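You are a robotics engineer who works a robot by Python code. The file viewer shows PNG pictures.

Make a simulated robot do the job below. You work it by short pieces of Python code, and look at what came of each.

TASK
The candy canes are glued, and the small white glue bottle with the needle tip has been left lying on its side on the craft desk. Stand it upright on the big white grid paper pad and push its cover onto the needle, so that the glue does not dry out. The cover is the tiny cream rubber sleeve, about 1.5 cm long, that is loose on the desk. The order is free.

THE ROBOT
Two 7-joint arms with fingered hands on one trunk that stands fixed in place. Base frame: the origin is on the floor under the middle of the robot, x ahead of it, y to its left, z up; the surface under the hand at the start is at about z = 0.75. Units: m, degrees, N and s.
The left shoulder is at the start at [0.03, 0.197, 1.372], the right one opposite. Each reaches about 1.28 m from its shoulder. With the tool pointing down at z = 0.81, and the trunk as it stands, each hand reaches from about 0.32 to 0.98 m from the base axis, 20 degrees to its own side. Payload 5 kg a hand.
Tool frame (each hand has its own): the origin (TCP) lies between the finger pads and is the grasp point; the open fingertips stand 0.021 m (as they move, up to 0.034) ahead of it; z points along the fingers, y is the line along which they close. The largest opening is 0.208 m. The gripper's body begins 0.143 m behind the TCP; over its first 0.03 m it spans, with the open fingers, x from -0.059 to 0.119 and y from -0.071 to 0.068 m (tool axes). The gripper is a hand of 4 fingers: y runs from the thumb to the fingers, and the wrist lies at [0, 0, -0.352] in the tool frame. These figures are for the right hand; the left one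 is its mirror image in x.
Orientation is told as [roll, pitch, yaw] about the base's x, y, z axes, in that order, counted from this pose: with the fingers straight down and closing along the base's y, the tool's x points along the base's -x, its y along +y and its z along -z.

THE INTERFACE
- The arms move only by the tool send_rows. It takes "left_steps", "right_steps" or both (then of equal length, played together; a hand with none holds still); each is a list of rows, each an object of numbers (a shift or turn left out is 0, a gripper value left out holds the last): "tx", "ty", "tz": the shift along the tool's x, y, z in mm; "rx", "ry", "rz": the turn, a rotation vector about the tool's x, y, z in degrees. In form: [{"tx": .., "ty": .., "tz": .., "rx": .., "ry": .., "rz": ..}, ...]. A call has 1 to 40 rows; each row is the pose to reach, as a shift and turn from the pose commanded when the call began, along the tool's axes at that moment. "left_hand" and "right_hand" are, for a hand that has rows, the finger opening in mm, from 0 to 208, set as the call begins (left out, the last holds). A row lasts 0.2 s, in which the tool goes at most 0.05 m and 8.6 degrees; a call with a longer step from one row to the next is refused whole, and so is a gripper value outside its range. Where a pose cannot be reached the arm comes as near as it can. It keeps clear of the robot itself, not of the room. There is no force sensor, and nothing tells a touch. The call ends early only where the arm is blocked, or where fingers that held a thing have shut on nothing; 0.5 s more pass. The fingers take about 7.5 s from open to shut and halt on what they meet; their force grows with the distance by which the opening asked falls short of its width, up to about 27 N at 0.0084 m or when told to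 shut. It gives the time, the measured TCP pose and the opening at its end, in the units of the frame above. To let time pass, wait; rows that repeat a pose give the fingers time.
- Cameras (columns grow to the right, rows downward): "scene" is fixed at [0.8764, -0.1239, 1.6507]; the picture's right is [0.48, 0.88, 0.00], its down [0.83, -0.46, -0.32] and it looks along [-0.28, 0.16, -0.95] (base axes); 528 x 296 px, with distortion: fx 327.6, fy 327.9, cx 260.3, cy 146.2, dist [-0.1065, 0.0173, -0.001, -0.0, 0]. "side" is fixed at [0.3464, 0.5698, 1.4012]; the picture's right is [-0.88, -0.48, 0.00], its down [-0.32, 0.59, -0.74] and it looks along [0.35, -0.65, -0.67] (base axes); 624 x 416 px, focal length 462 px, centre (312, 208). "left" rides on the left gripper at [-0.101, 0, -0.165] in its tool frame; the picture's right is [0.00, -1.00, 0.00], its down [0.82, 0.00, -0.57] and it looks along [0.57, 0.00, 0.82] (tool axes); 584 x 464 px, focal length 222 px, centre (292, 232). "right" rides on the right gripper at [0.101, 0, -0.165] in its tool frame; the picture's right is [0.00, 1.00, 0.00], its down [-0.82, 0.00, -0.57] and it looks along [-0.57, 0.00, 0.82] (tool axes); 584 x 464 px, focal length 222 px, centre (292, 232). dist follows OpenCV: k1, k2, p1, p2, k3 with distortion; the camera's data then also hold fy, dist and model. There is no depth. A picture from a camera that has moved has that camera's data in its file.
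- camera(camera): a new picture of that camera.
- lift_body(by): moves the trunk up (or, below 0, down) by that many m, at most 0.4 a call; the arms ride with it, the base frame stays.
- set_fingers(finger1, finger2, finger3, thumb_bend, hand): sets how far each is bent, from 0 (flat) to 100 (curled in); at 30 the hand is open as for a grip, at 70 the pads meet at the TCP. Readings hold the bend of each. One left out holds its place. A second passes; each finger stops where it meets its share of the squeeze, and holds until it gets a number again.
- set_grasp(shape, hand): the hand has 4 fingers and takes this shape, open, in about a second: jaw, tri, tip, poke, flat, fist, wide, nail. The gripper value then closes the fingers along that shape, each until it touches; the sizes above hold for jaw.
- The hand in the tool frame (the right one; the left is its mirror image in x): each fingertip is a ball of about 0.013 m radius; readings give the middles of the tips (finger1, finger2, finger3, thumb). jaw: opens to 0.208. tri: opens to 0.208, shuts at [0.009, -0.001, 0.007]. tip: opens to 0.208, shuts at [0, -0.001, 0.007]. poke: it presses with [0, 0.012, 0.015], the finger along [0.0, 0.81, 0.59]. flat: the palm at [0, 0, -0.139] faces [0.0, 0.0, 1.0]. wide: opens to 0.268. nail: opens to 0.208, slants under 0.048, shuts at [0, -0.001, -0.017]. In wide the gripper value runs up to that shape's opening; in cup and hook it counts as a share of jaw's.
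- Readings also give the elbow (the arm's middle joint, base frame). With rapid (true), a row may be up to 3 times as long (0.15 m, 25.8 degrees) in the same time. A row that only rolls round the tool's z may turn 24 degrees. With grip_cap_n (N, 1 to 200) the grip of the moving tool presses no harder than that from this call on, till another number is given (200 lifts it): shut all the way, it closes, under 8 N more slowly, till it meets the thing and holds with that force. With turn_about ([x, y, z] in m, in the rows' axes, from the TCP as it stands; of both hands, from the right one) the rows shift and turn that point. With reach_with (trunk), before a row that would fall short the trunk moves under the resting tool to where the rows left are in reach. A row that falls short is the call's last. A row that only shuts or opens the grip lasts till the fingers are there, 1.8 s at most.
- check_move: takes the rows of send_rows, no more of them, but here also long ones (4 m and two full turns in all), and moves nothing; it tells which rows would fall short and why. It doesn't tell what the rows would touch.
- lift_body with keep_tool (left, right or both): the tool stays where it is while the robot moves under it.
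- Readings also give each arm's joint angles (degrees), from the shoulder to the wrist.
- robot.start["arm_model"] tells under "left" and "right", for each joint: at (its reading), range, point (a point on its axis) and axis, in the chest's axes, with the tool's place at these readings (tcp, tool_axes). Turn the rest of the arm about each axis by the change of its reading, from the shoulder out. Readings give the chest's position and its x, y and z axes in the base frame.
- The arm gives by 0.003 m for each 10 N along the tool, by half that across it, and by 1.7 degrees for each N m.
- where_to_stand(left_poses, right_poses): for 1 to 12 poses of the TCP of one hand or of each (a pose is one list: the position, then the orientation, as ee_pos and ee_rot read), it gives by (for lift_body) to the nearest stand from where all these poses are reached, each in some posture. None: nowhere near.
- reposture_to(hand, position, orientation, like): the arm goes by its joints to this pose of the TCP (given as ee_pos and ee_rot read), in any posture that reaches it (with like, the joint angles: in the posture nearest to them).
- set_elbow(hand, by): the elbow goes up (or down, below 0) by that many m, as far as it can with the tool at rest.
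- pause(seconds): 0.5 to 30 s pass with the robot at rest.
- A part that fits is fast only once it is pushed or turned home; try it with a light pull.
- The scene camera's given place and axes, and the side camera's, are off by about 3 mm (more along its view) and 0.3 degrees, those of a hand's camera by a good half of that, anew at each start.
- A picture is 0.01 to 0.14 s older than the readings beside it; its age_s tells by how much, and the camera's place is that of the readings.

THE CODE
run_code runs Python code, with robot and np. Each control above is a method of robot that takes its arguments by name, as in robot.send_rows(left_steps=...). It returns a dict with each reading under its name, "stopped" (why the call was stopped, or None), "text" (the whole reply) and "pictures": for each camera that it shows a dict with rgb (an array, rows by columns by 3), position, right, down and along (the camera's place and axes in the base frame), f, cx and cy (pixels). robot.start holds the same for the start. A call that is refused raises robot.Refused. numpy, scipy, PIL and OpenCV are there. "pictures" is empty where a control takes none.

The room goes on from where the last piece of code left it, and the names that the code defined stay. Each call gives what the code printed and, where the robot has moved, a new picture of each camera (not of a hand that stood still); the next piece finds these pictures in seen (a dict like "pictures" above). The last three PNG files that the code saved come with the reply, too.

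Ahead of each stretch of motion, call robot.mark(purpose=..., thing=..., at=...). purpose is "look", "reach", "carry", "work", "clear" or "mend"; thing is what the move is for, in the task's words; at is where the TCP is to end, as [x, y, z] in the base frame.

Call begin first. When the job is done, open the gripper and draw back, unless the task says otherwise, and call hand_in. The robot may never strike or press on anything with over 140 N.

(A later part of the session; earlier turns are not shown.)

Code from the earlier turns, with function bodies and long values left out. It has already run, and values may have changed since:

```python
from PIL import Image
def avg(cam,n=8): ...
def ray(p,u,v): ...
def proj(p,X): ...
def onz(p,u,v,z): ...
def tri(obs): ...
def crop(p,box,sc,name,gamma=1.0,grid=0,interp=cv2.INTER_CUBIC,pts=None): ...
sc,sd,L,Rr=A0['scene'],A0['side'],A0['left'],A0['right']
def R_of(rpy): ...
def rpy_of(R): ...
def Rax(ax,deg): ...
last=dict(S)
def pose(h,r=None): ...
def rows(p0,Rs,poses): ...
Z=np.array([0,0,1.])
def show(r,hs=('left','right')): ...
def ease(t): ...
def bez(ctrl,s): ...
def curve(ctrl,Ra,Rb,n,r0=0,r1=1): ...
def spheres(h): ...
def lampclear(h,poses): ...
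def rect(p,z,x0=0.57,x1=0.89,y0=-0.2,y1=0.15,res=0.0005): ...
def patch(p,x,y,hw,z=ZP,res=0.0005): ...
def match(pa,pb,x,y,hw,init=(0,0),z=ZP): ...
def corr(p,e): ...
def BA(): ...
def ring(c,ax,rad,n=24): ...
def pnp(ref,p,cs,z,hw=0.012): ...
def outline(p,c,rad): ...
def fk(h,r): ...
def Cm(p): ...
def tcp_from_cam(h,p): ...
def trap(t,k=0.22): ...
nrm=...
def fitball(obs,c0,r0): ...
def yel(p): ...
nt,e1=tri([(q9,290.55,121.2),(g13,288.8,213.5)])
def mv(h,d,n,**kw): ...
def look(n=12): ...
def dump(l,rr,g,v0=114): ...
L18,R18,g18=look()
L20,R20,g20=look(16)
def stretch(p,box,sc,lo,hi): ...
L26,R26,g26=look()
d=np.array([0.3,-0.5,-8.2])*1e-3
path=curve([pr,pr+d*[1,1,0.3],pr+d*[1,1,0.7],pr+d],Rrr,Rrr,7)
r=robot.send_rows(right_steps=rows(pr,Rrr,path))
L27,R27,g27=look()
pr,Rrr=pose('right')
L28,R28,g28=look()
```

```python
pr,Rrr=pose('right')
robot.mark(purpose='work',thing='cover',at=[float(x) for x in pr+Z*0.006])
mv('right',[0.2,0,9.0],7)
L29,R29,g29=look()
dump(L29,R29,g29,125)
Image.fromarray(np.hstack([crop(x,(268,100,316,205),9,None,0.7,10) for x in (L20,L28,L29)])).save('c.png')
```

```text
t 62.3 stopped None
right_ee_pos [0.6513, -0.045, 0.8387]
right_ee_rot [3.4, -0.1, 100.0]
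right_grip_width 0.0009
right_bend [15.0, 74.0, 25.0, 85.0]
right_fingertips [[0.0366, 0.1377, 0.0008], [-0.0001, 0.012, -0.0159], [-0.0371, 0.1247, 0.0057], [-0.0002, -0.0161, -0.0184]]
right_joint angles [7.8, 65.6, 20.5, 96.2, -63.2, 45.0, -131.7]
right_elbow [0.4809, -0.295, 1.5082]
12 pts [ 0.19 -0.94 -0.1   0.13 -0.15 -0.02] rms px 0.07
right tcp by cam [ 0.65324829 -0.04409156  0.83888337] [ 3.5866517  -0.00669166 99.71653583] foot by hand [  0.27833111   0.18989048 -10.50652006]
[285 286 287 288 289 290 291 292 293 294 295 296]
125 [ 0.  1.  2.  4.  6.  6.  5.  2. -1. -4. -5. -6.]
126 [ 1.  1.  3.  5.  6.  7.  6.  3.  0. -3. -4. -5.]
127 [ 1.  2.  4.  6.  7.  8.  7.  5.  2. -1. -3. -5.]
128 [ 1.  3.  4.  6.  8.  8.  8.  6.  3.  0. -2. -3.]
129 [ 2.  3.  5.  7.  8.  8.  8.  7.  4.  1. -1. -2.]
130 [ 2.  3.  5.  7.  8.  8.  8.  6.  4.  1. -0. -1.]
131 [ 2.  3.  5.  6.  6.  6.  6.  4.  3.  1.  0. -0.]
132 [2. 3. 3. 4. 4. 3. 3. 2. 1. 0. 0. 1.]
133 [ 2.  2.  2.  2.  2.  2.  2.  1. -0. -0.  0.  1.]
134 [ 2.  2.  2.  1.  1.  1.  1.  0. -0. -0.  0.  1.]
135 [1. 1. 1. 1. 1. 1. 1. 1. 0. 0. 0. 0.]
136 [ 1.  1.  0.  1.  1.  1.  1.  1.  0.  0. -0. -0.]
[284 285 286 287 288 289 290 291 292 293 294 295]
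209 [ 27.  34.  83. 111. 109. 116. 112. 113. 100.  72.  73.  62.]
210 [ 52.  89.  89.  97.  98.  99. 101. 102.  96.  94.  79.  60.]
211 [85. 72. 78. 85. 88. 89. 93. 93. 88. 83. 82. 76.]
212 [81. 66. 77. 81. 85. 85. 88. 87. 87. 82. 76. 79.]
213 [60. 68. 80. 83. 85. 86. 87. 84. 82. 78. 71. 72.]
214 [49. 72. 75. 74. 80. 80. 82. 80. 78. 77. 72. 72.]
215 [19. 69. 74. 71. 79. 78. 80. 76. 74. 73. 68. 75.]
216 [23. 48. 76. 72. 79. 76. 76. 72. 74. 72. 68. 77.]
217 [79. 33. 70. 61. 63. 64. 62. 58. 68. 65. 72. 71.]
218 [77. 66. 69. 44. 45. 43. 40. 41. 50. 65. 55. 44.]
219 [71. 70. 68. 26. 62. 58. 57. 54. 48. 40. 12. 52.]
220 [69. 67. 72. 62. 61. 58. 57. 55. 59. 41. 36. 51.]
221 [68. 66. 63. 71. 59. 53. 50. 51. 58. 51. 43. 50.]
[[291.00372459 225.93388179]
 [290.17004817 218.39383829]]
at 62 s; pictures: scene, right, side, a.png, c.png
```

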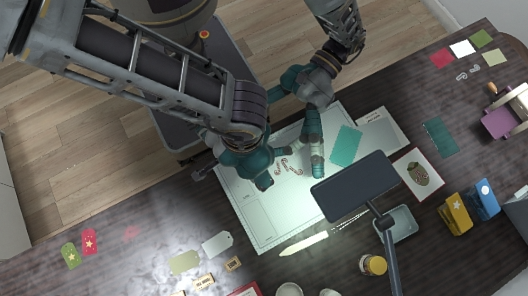

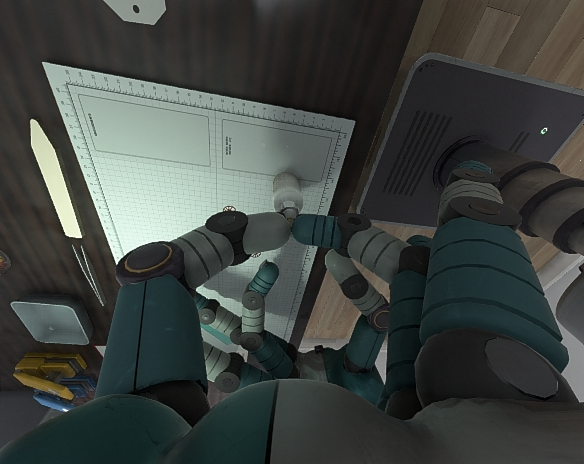

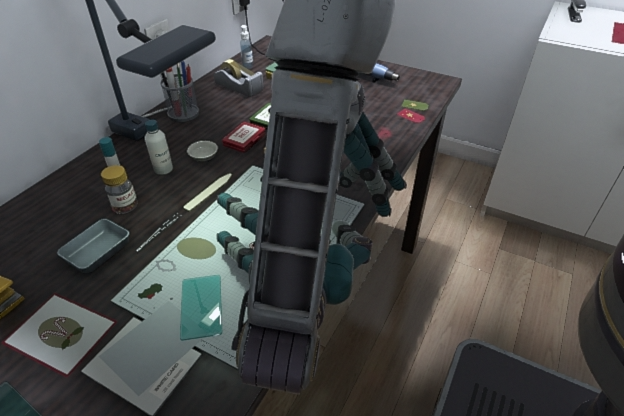

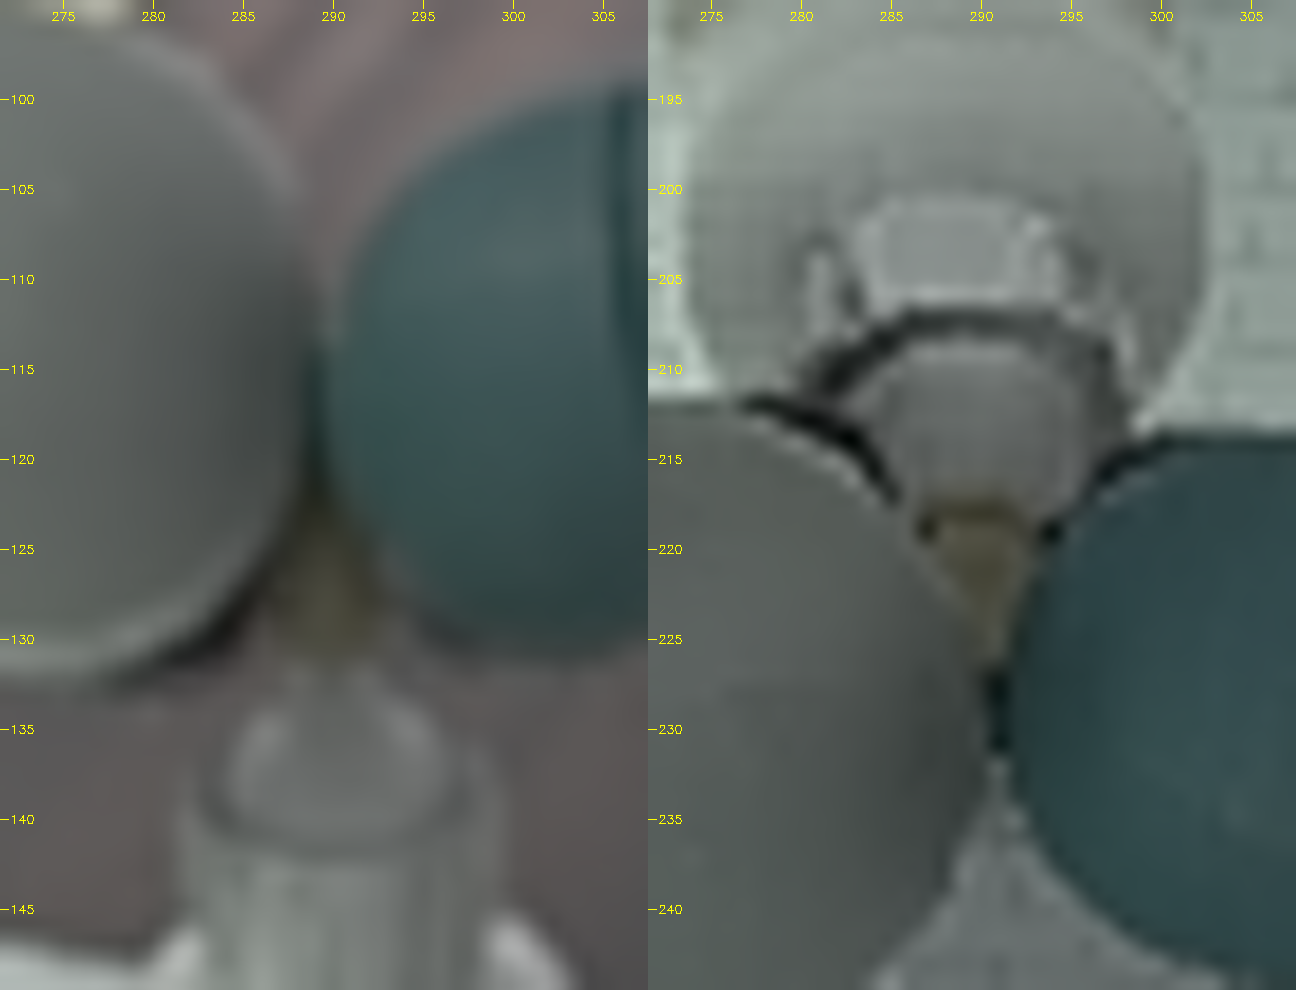

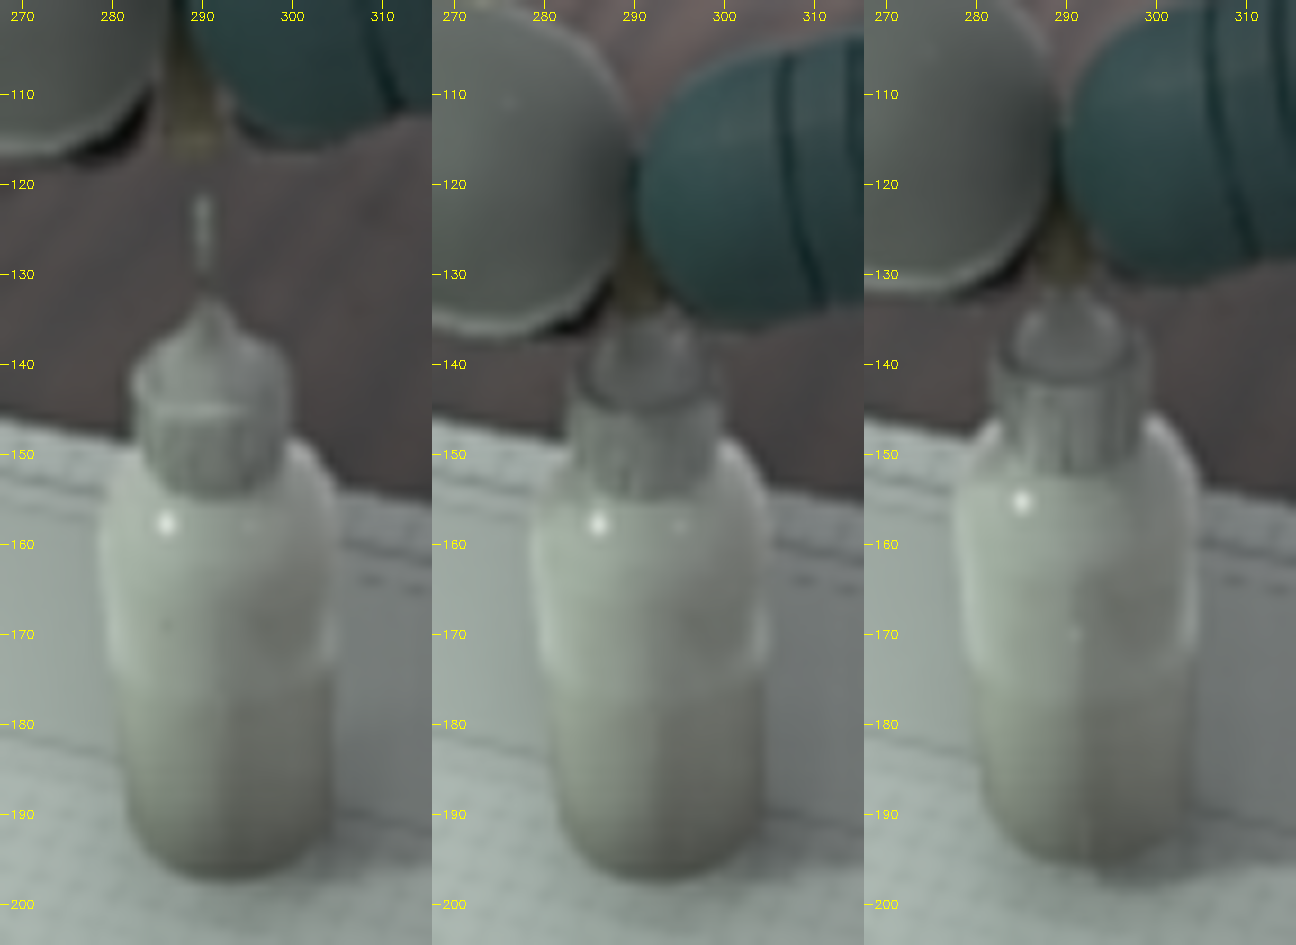

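```python
pr,Rrr=pose('right')
robot.mark(purpose='carry',thing='glue bottle',at=[float(x) for x in pr-Z*0.0035])
mv('right',[-0.2,0,-3.7],4)
L30=avg('left',8)
pr,Rrr=pose('right')
away=pr+np.array([-0.03,-0.12,0.11])
robot.mark(purpose='clear',thing='cover',at=[float(x) for x in away])
r=robot.send_rows(right_steps=[{}],right_hand=30);last.update(r);show(r,['right'])
L31,R31,g31=look()
Image.fromarray(np.hstack([crop(x,(268,100,316,205),9,None,0.7,10) for x in (L20,L30,L31)])).save('c.png')
```

```text
t 63.4 stopped None
right_ee_pos [0.6501, -0.0461, 0.837]
right_ee_rot [3.4, -0.2, 99.9]
right_grip_width 0.0009
right_bend [15.0, 74.0, 25.0, 85.0]
right_fingertips [[0.0366, 0.1377, 0.0008], [-0.0001, 0.012, -0.0159], [-0.0371, 0.1247, 0.0057], [-0.0002, -0.0161, -0.0184]]
right_joint angles [7.8, 65.8, 20.4, 96.2, -63.3, 44.7, -131.6]
right_elbow [0.4801, -0.2945, 1.5091]
t 65.1 stopped None
right_ee_pos [0.6502, -0.0461, 0.8372]
right_ee_rot [3.4, -0.2, 100.0]
right_grip_width 0.0291
right_bend [1.0, 70.0, 0.0, 55.0]
right_fingertips [[0.0366, 0.1599, -0.0159], [-0.0006, 0.0282, -0.0166], [-0.0366, 0.1629, -0.0186], [-0.0002, -0.0301, -0.0184]]
right_joint angles [7.8, 65.8, 20.4, 96.2, -63.3, 44.7, -131.6]
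right_elbow [0.4801, -0.2945, 1.5091]
12 pts [-0.82 -0.06 -0.27  0.15  0.    0.07] rms px 0.04
right tcp by cam [ 0.65240037 -0.04495552  0.83613966] [ 3.618955    0.00900512 99.71318321] foot by hand [ -0.56926477  -0.67394985 -13.25116137]
at 65 s; pictures: scene, right, side, a.png, c.png
```

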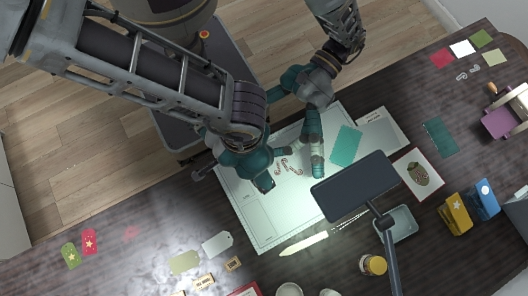

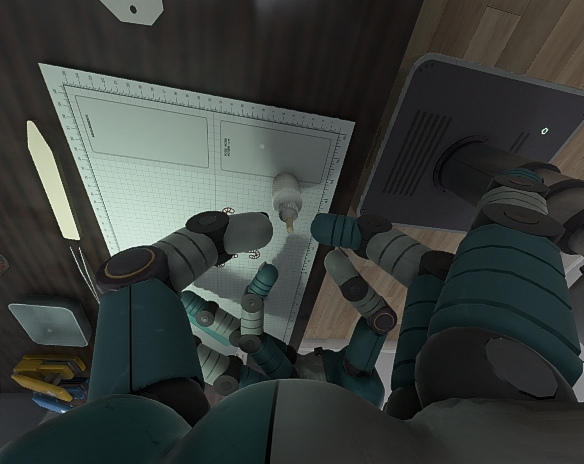

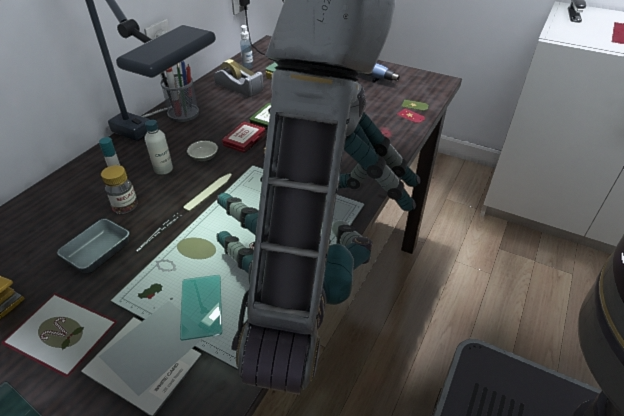

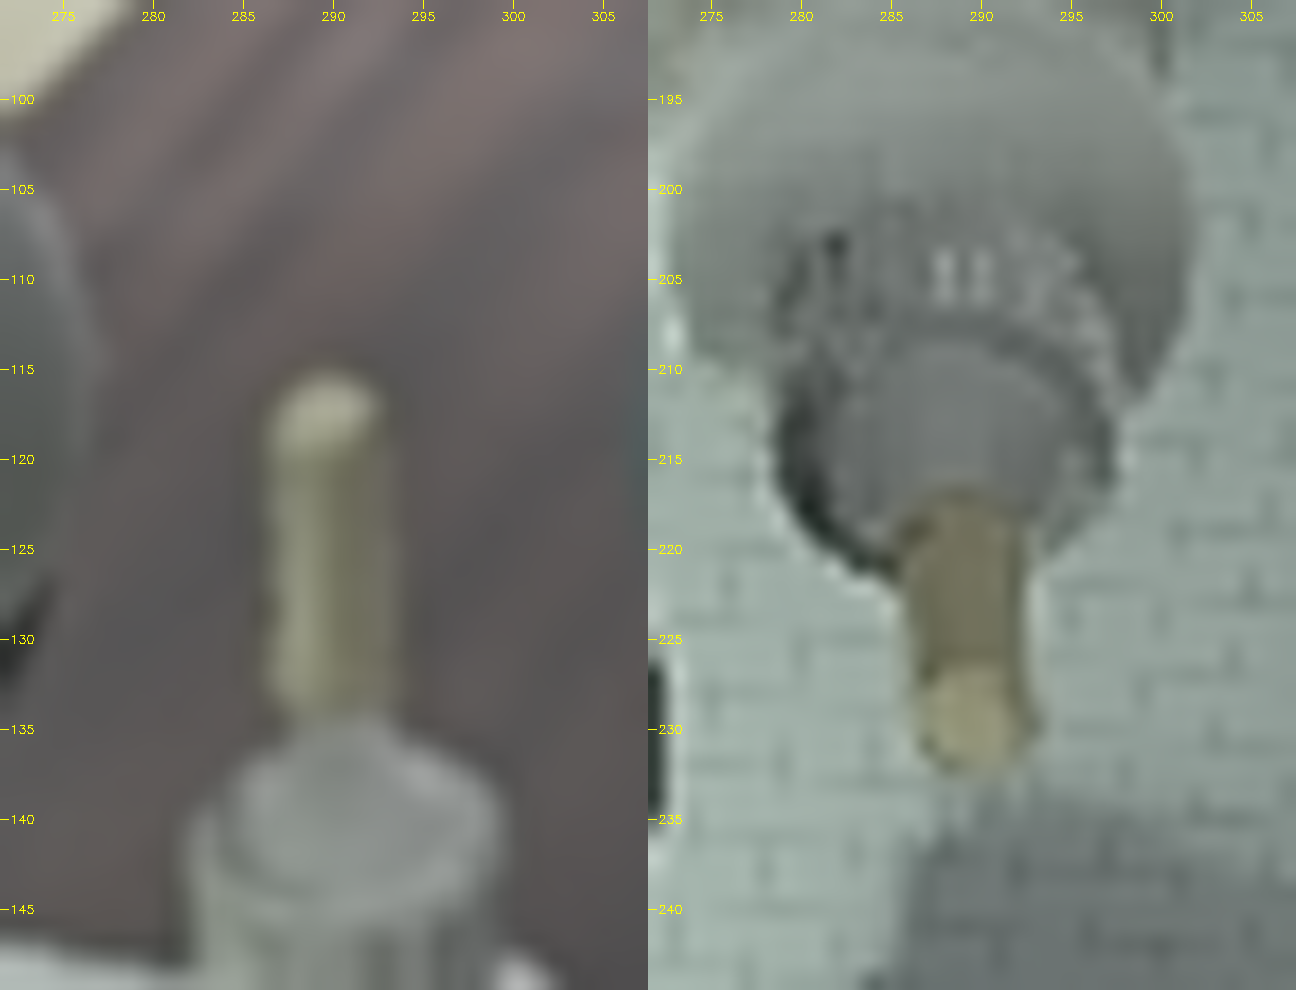

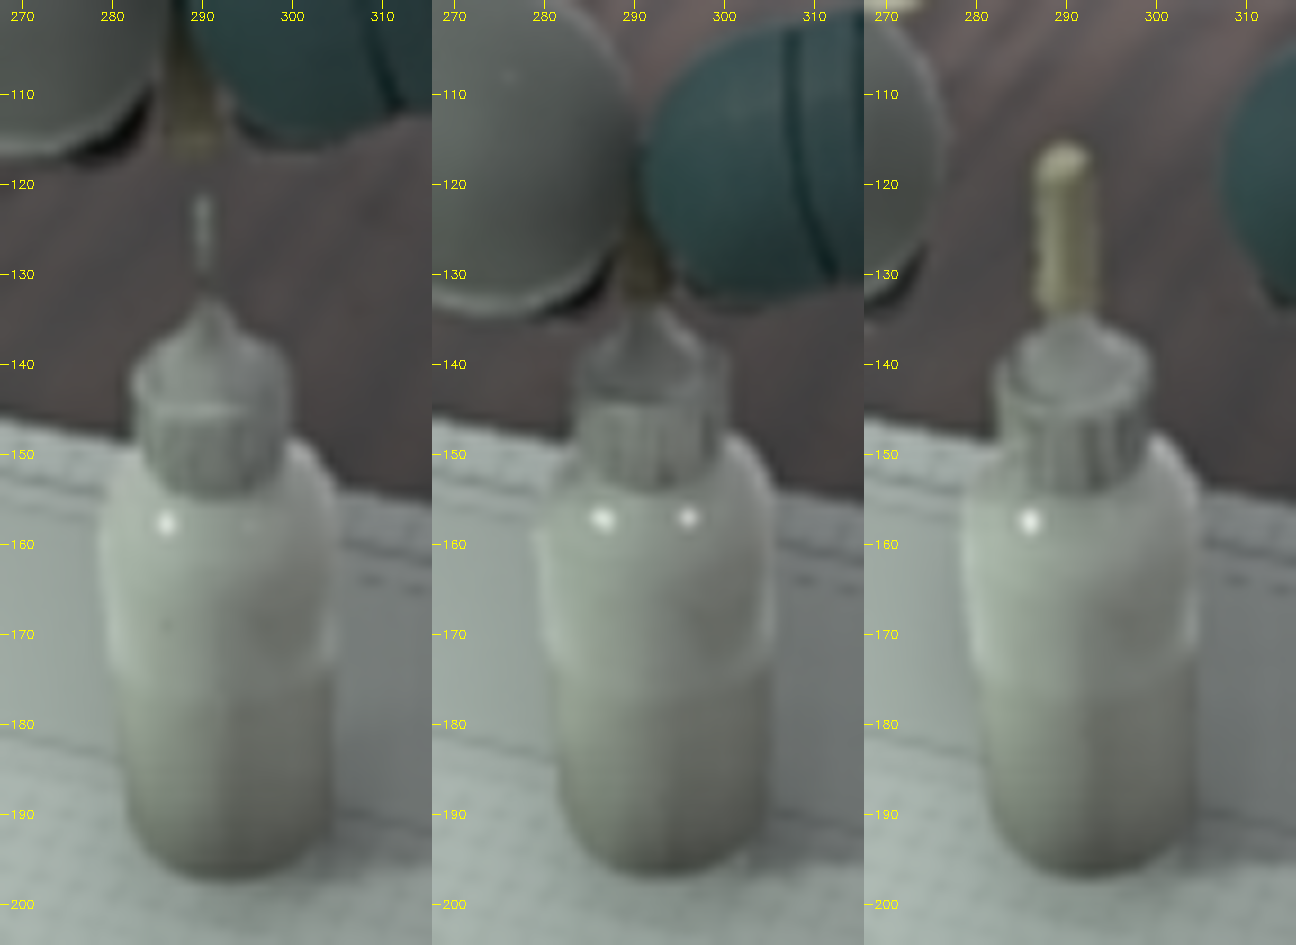

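```python
pr,Rrr=pose('right');pl,Rl=pose('left')
away=pr+np.array([-0.03,-0.12,0.11]);awl=pl-nrm*0.06+Z*0.07
pR=curve([pr,pr+Z*0.07,away],Rrr,Rrr,10);pL=curve([pl,awl],Rl,Rl,10)
print(lampclear('right',pR).min(),lampclear('left',pL).min())
kw=dict(right_steps=rows(pr,Rrr,pR),left_steps=rows(pl,Rl,pL))
c=robot.check_move(**kw);print(c['text'])
if 'every row is in reach' in c['text']:
    robot.mark(purpose='clear',thing='glue bottle',at=[float(x) for x in away])
    r=robot.send_rows(**kw,right_hand=45);last.update(r);show(r)
    L32=avg('left',8);sc32=avg('scene',4);R32=avg('right',8)
    u,v=proj(L32,nt-Z*0.04).astype(int);u2,v2=proj(R32,nt-Z*0.04).astype(int)
    Image.fromarray(np.hstack([crop(L32,(u-30,v-45,u+30,v+45),10,None,0.7),crop(R32,(u2-30,v2-45,u2+30,v2+45),10,None,0.8)])).save('a.png')
    Image.fromarray(np.vstack([crop(x,(160,85,460,296),3,None,0.8) for x in (sc,sc32)])).save('b.png')
```

```text
0.087 0.15
every row is in reach
left fingertips at the last pose, as now bent (base frame): [[0.751, 0.158, 0.934], [0.641, 0.105, 0.884], [0.744, 0.185, 0.865], [0.562, 0.079, 0.882]]
right fingertips at the last pose, as now bent (base frame): [[0.471, -0.229, 0.973], [0.595, -0.169, 0.965], [0.456, -0.157, 0.976], [0.652, -0.159, 0.963]]
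t 67.7 stopped None
left_ee_pos [0.601, 0.0997, 0.8872]
left_ee_rot [5.8, -68.6, -75.6]
left_grip_width 0.0535
left_bend [0.0, 59.0, 0.0, 60.0]
left_fingertips [[-0.0369, 0.1649, -0.0188], [0.0004, 0.0395, 0.009], [0.037, 0.1641, -0.0206], [0.0001, -0.0434, 0.0058]]
left_joint angles [-5.0, 82.3, -48.6, 108.1, -74.1, -97.9, 88.2]
left_elbow [0.5072, 0.2007, 1.4094]
right_ee_pos [0.6219, -0.1628, 0.9452]
right_ee_rot [3.4, -0.2, 100.0]
right_grip_width 0.0469
right_bend [0.0, 66.0, 0.0, 51.0]
right_fingertips [[0.0376, 0.1636, -0.0207], [0.0005, 0.0349, -0.0159], [-0.0374, 0.1641, -0.0192], [-0.0001, -0.0387, -0.0171]]
right_joint angles [18.2, 49.3, 24.6, 107.8, -59.0, 47.2, -140.7]
right_elbow [0.4027, -0.3897, 1.6023]
at 68 s; pictures: scene, right, left, side, a.png, b.png
```

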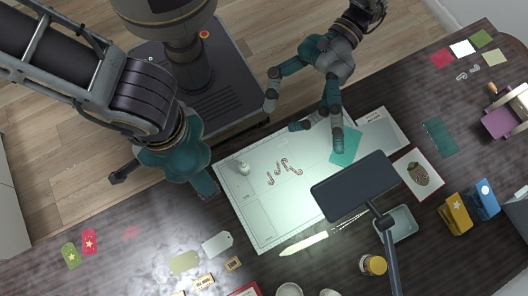

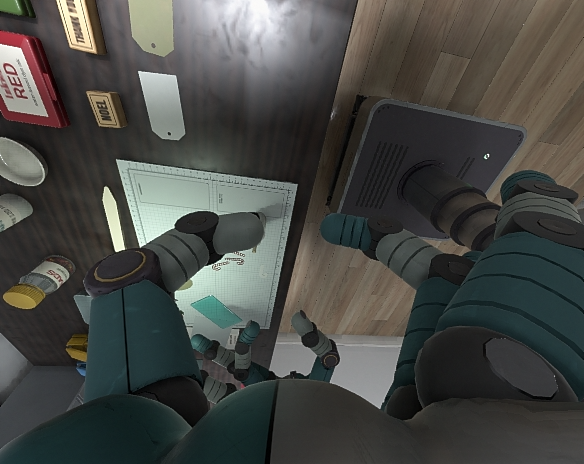

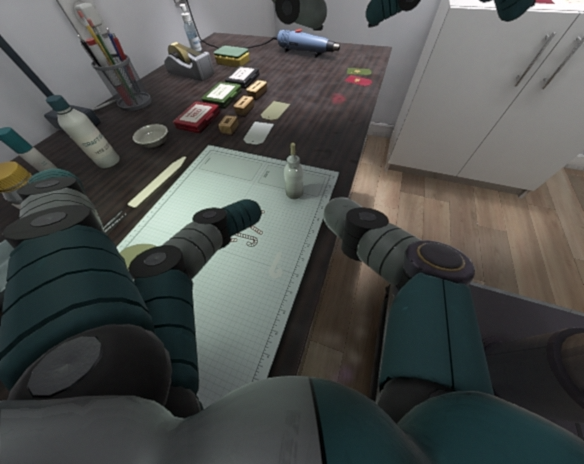

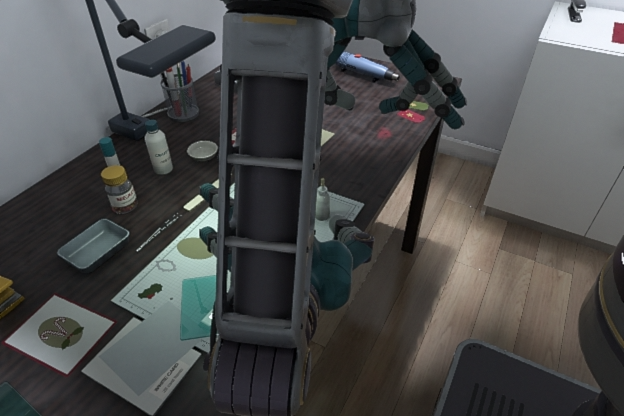

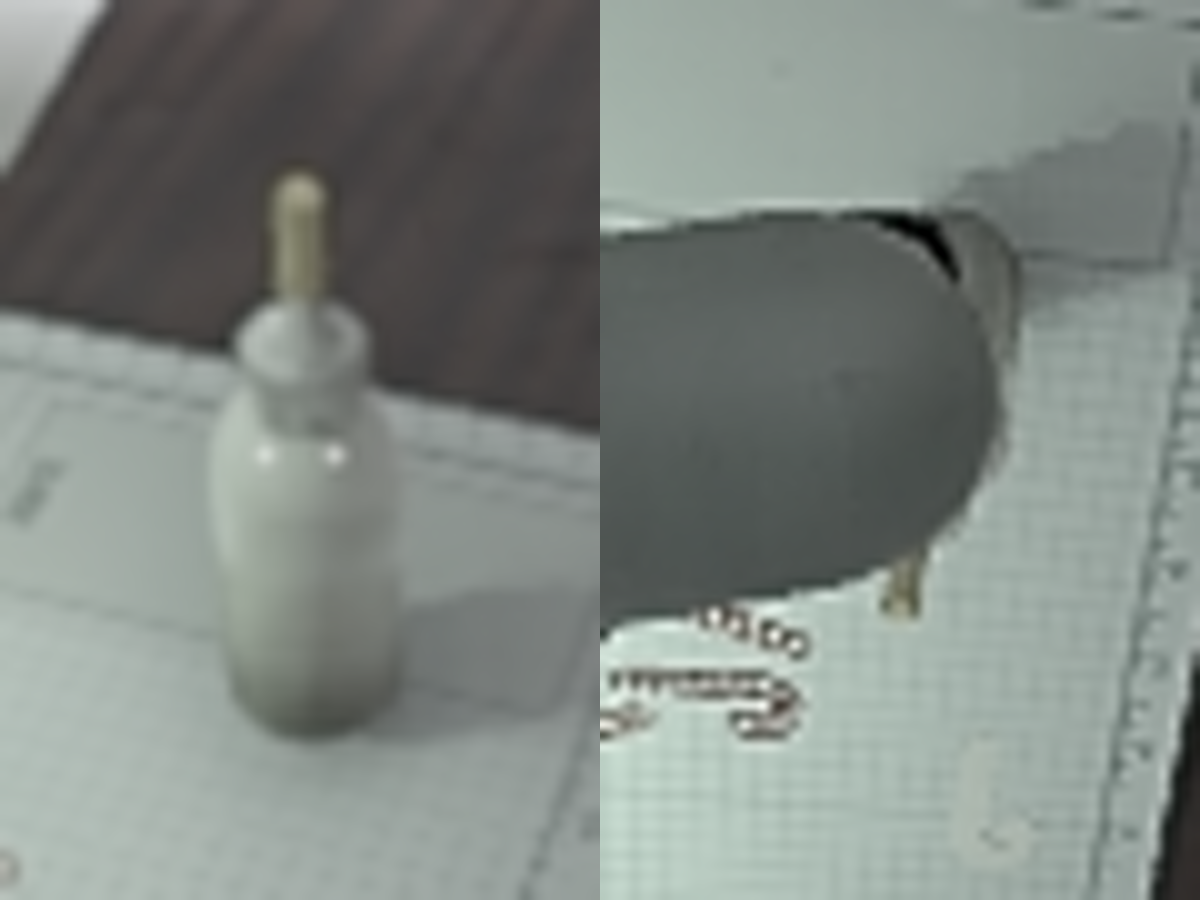

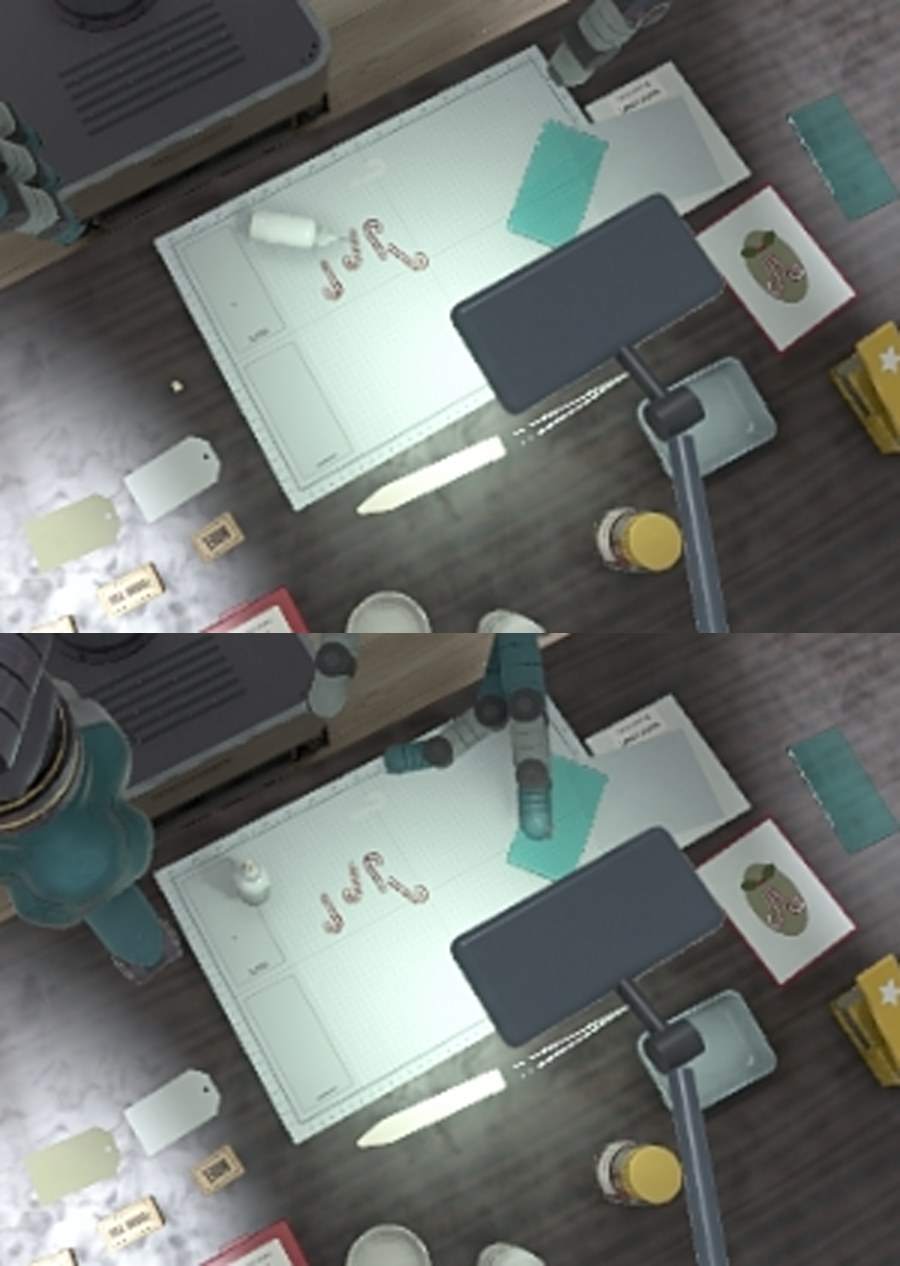

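Request:
hand_in()

```text
Handed in.
```

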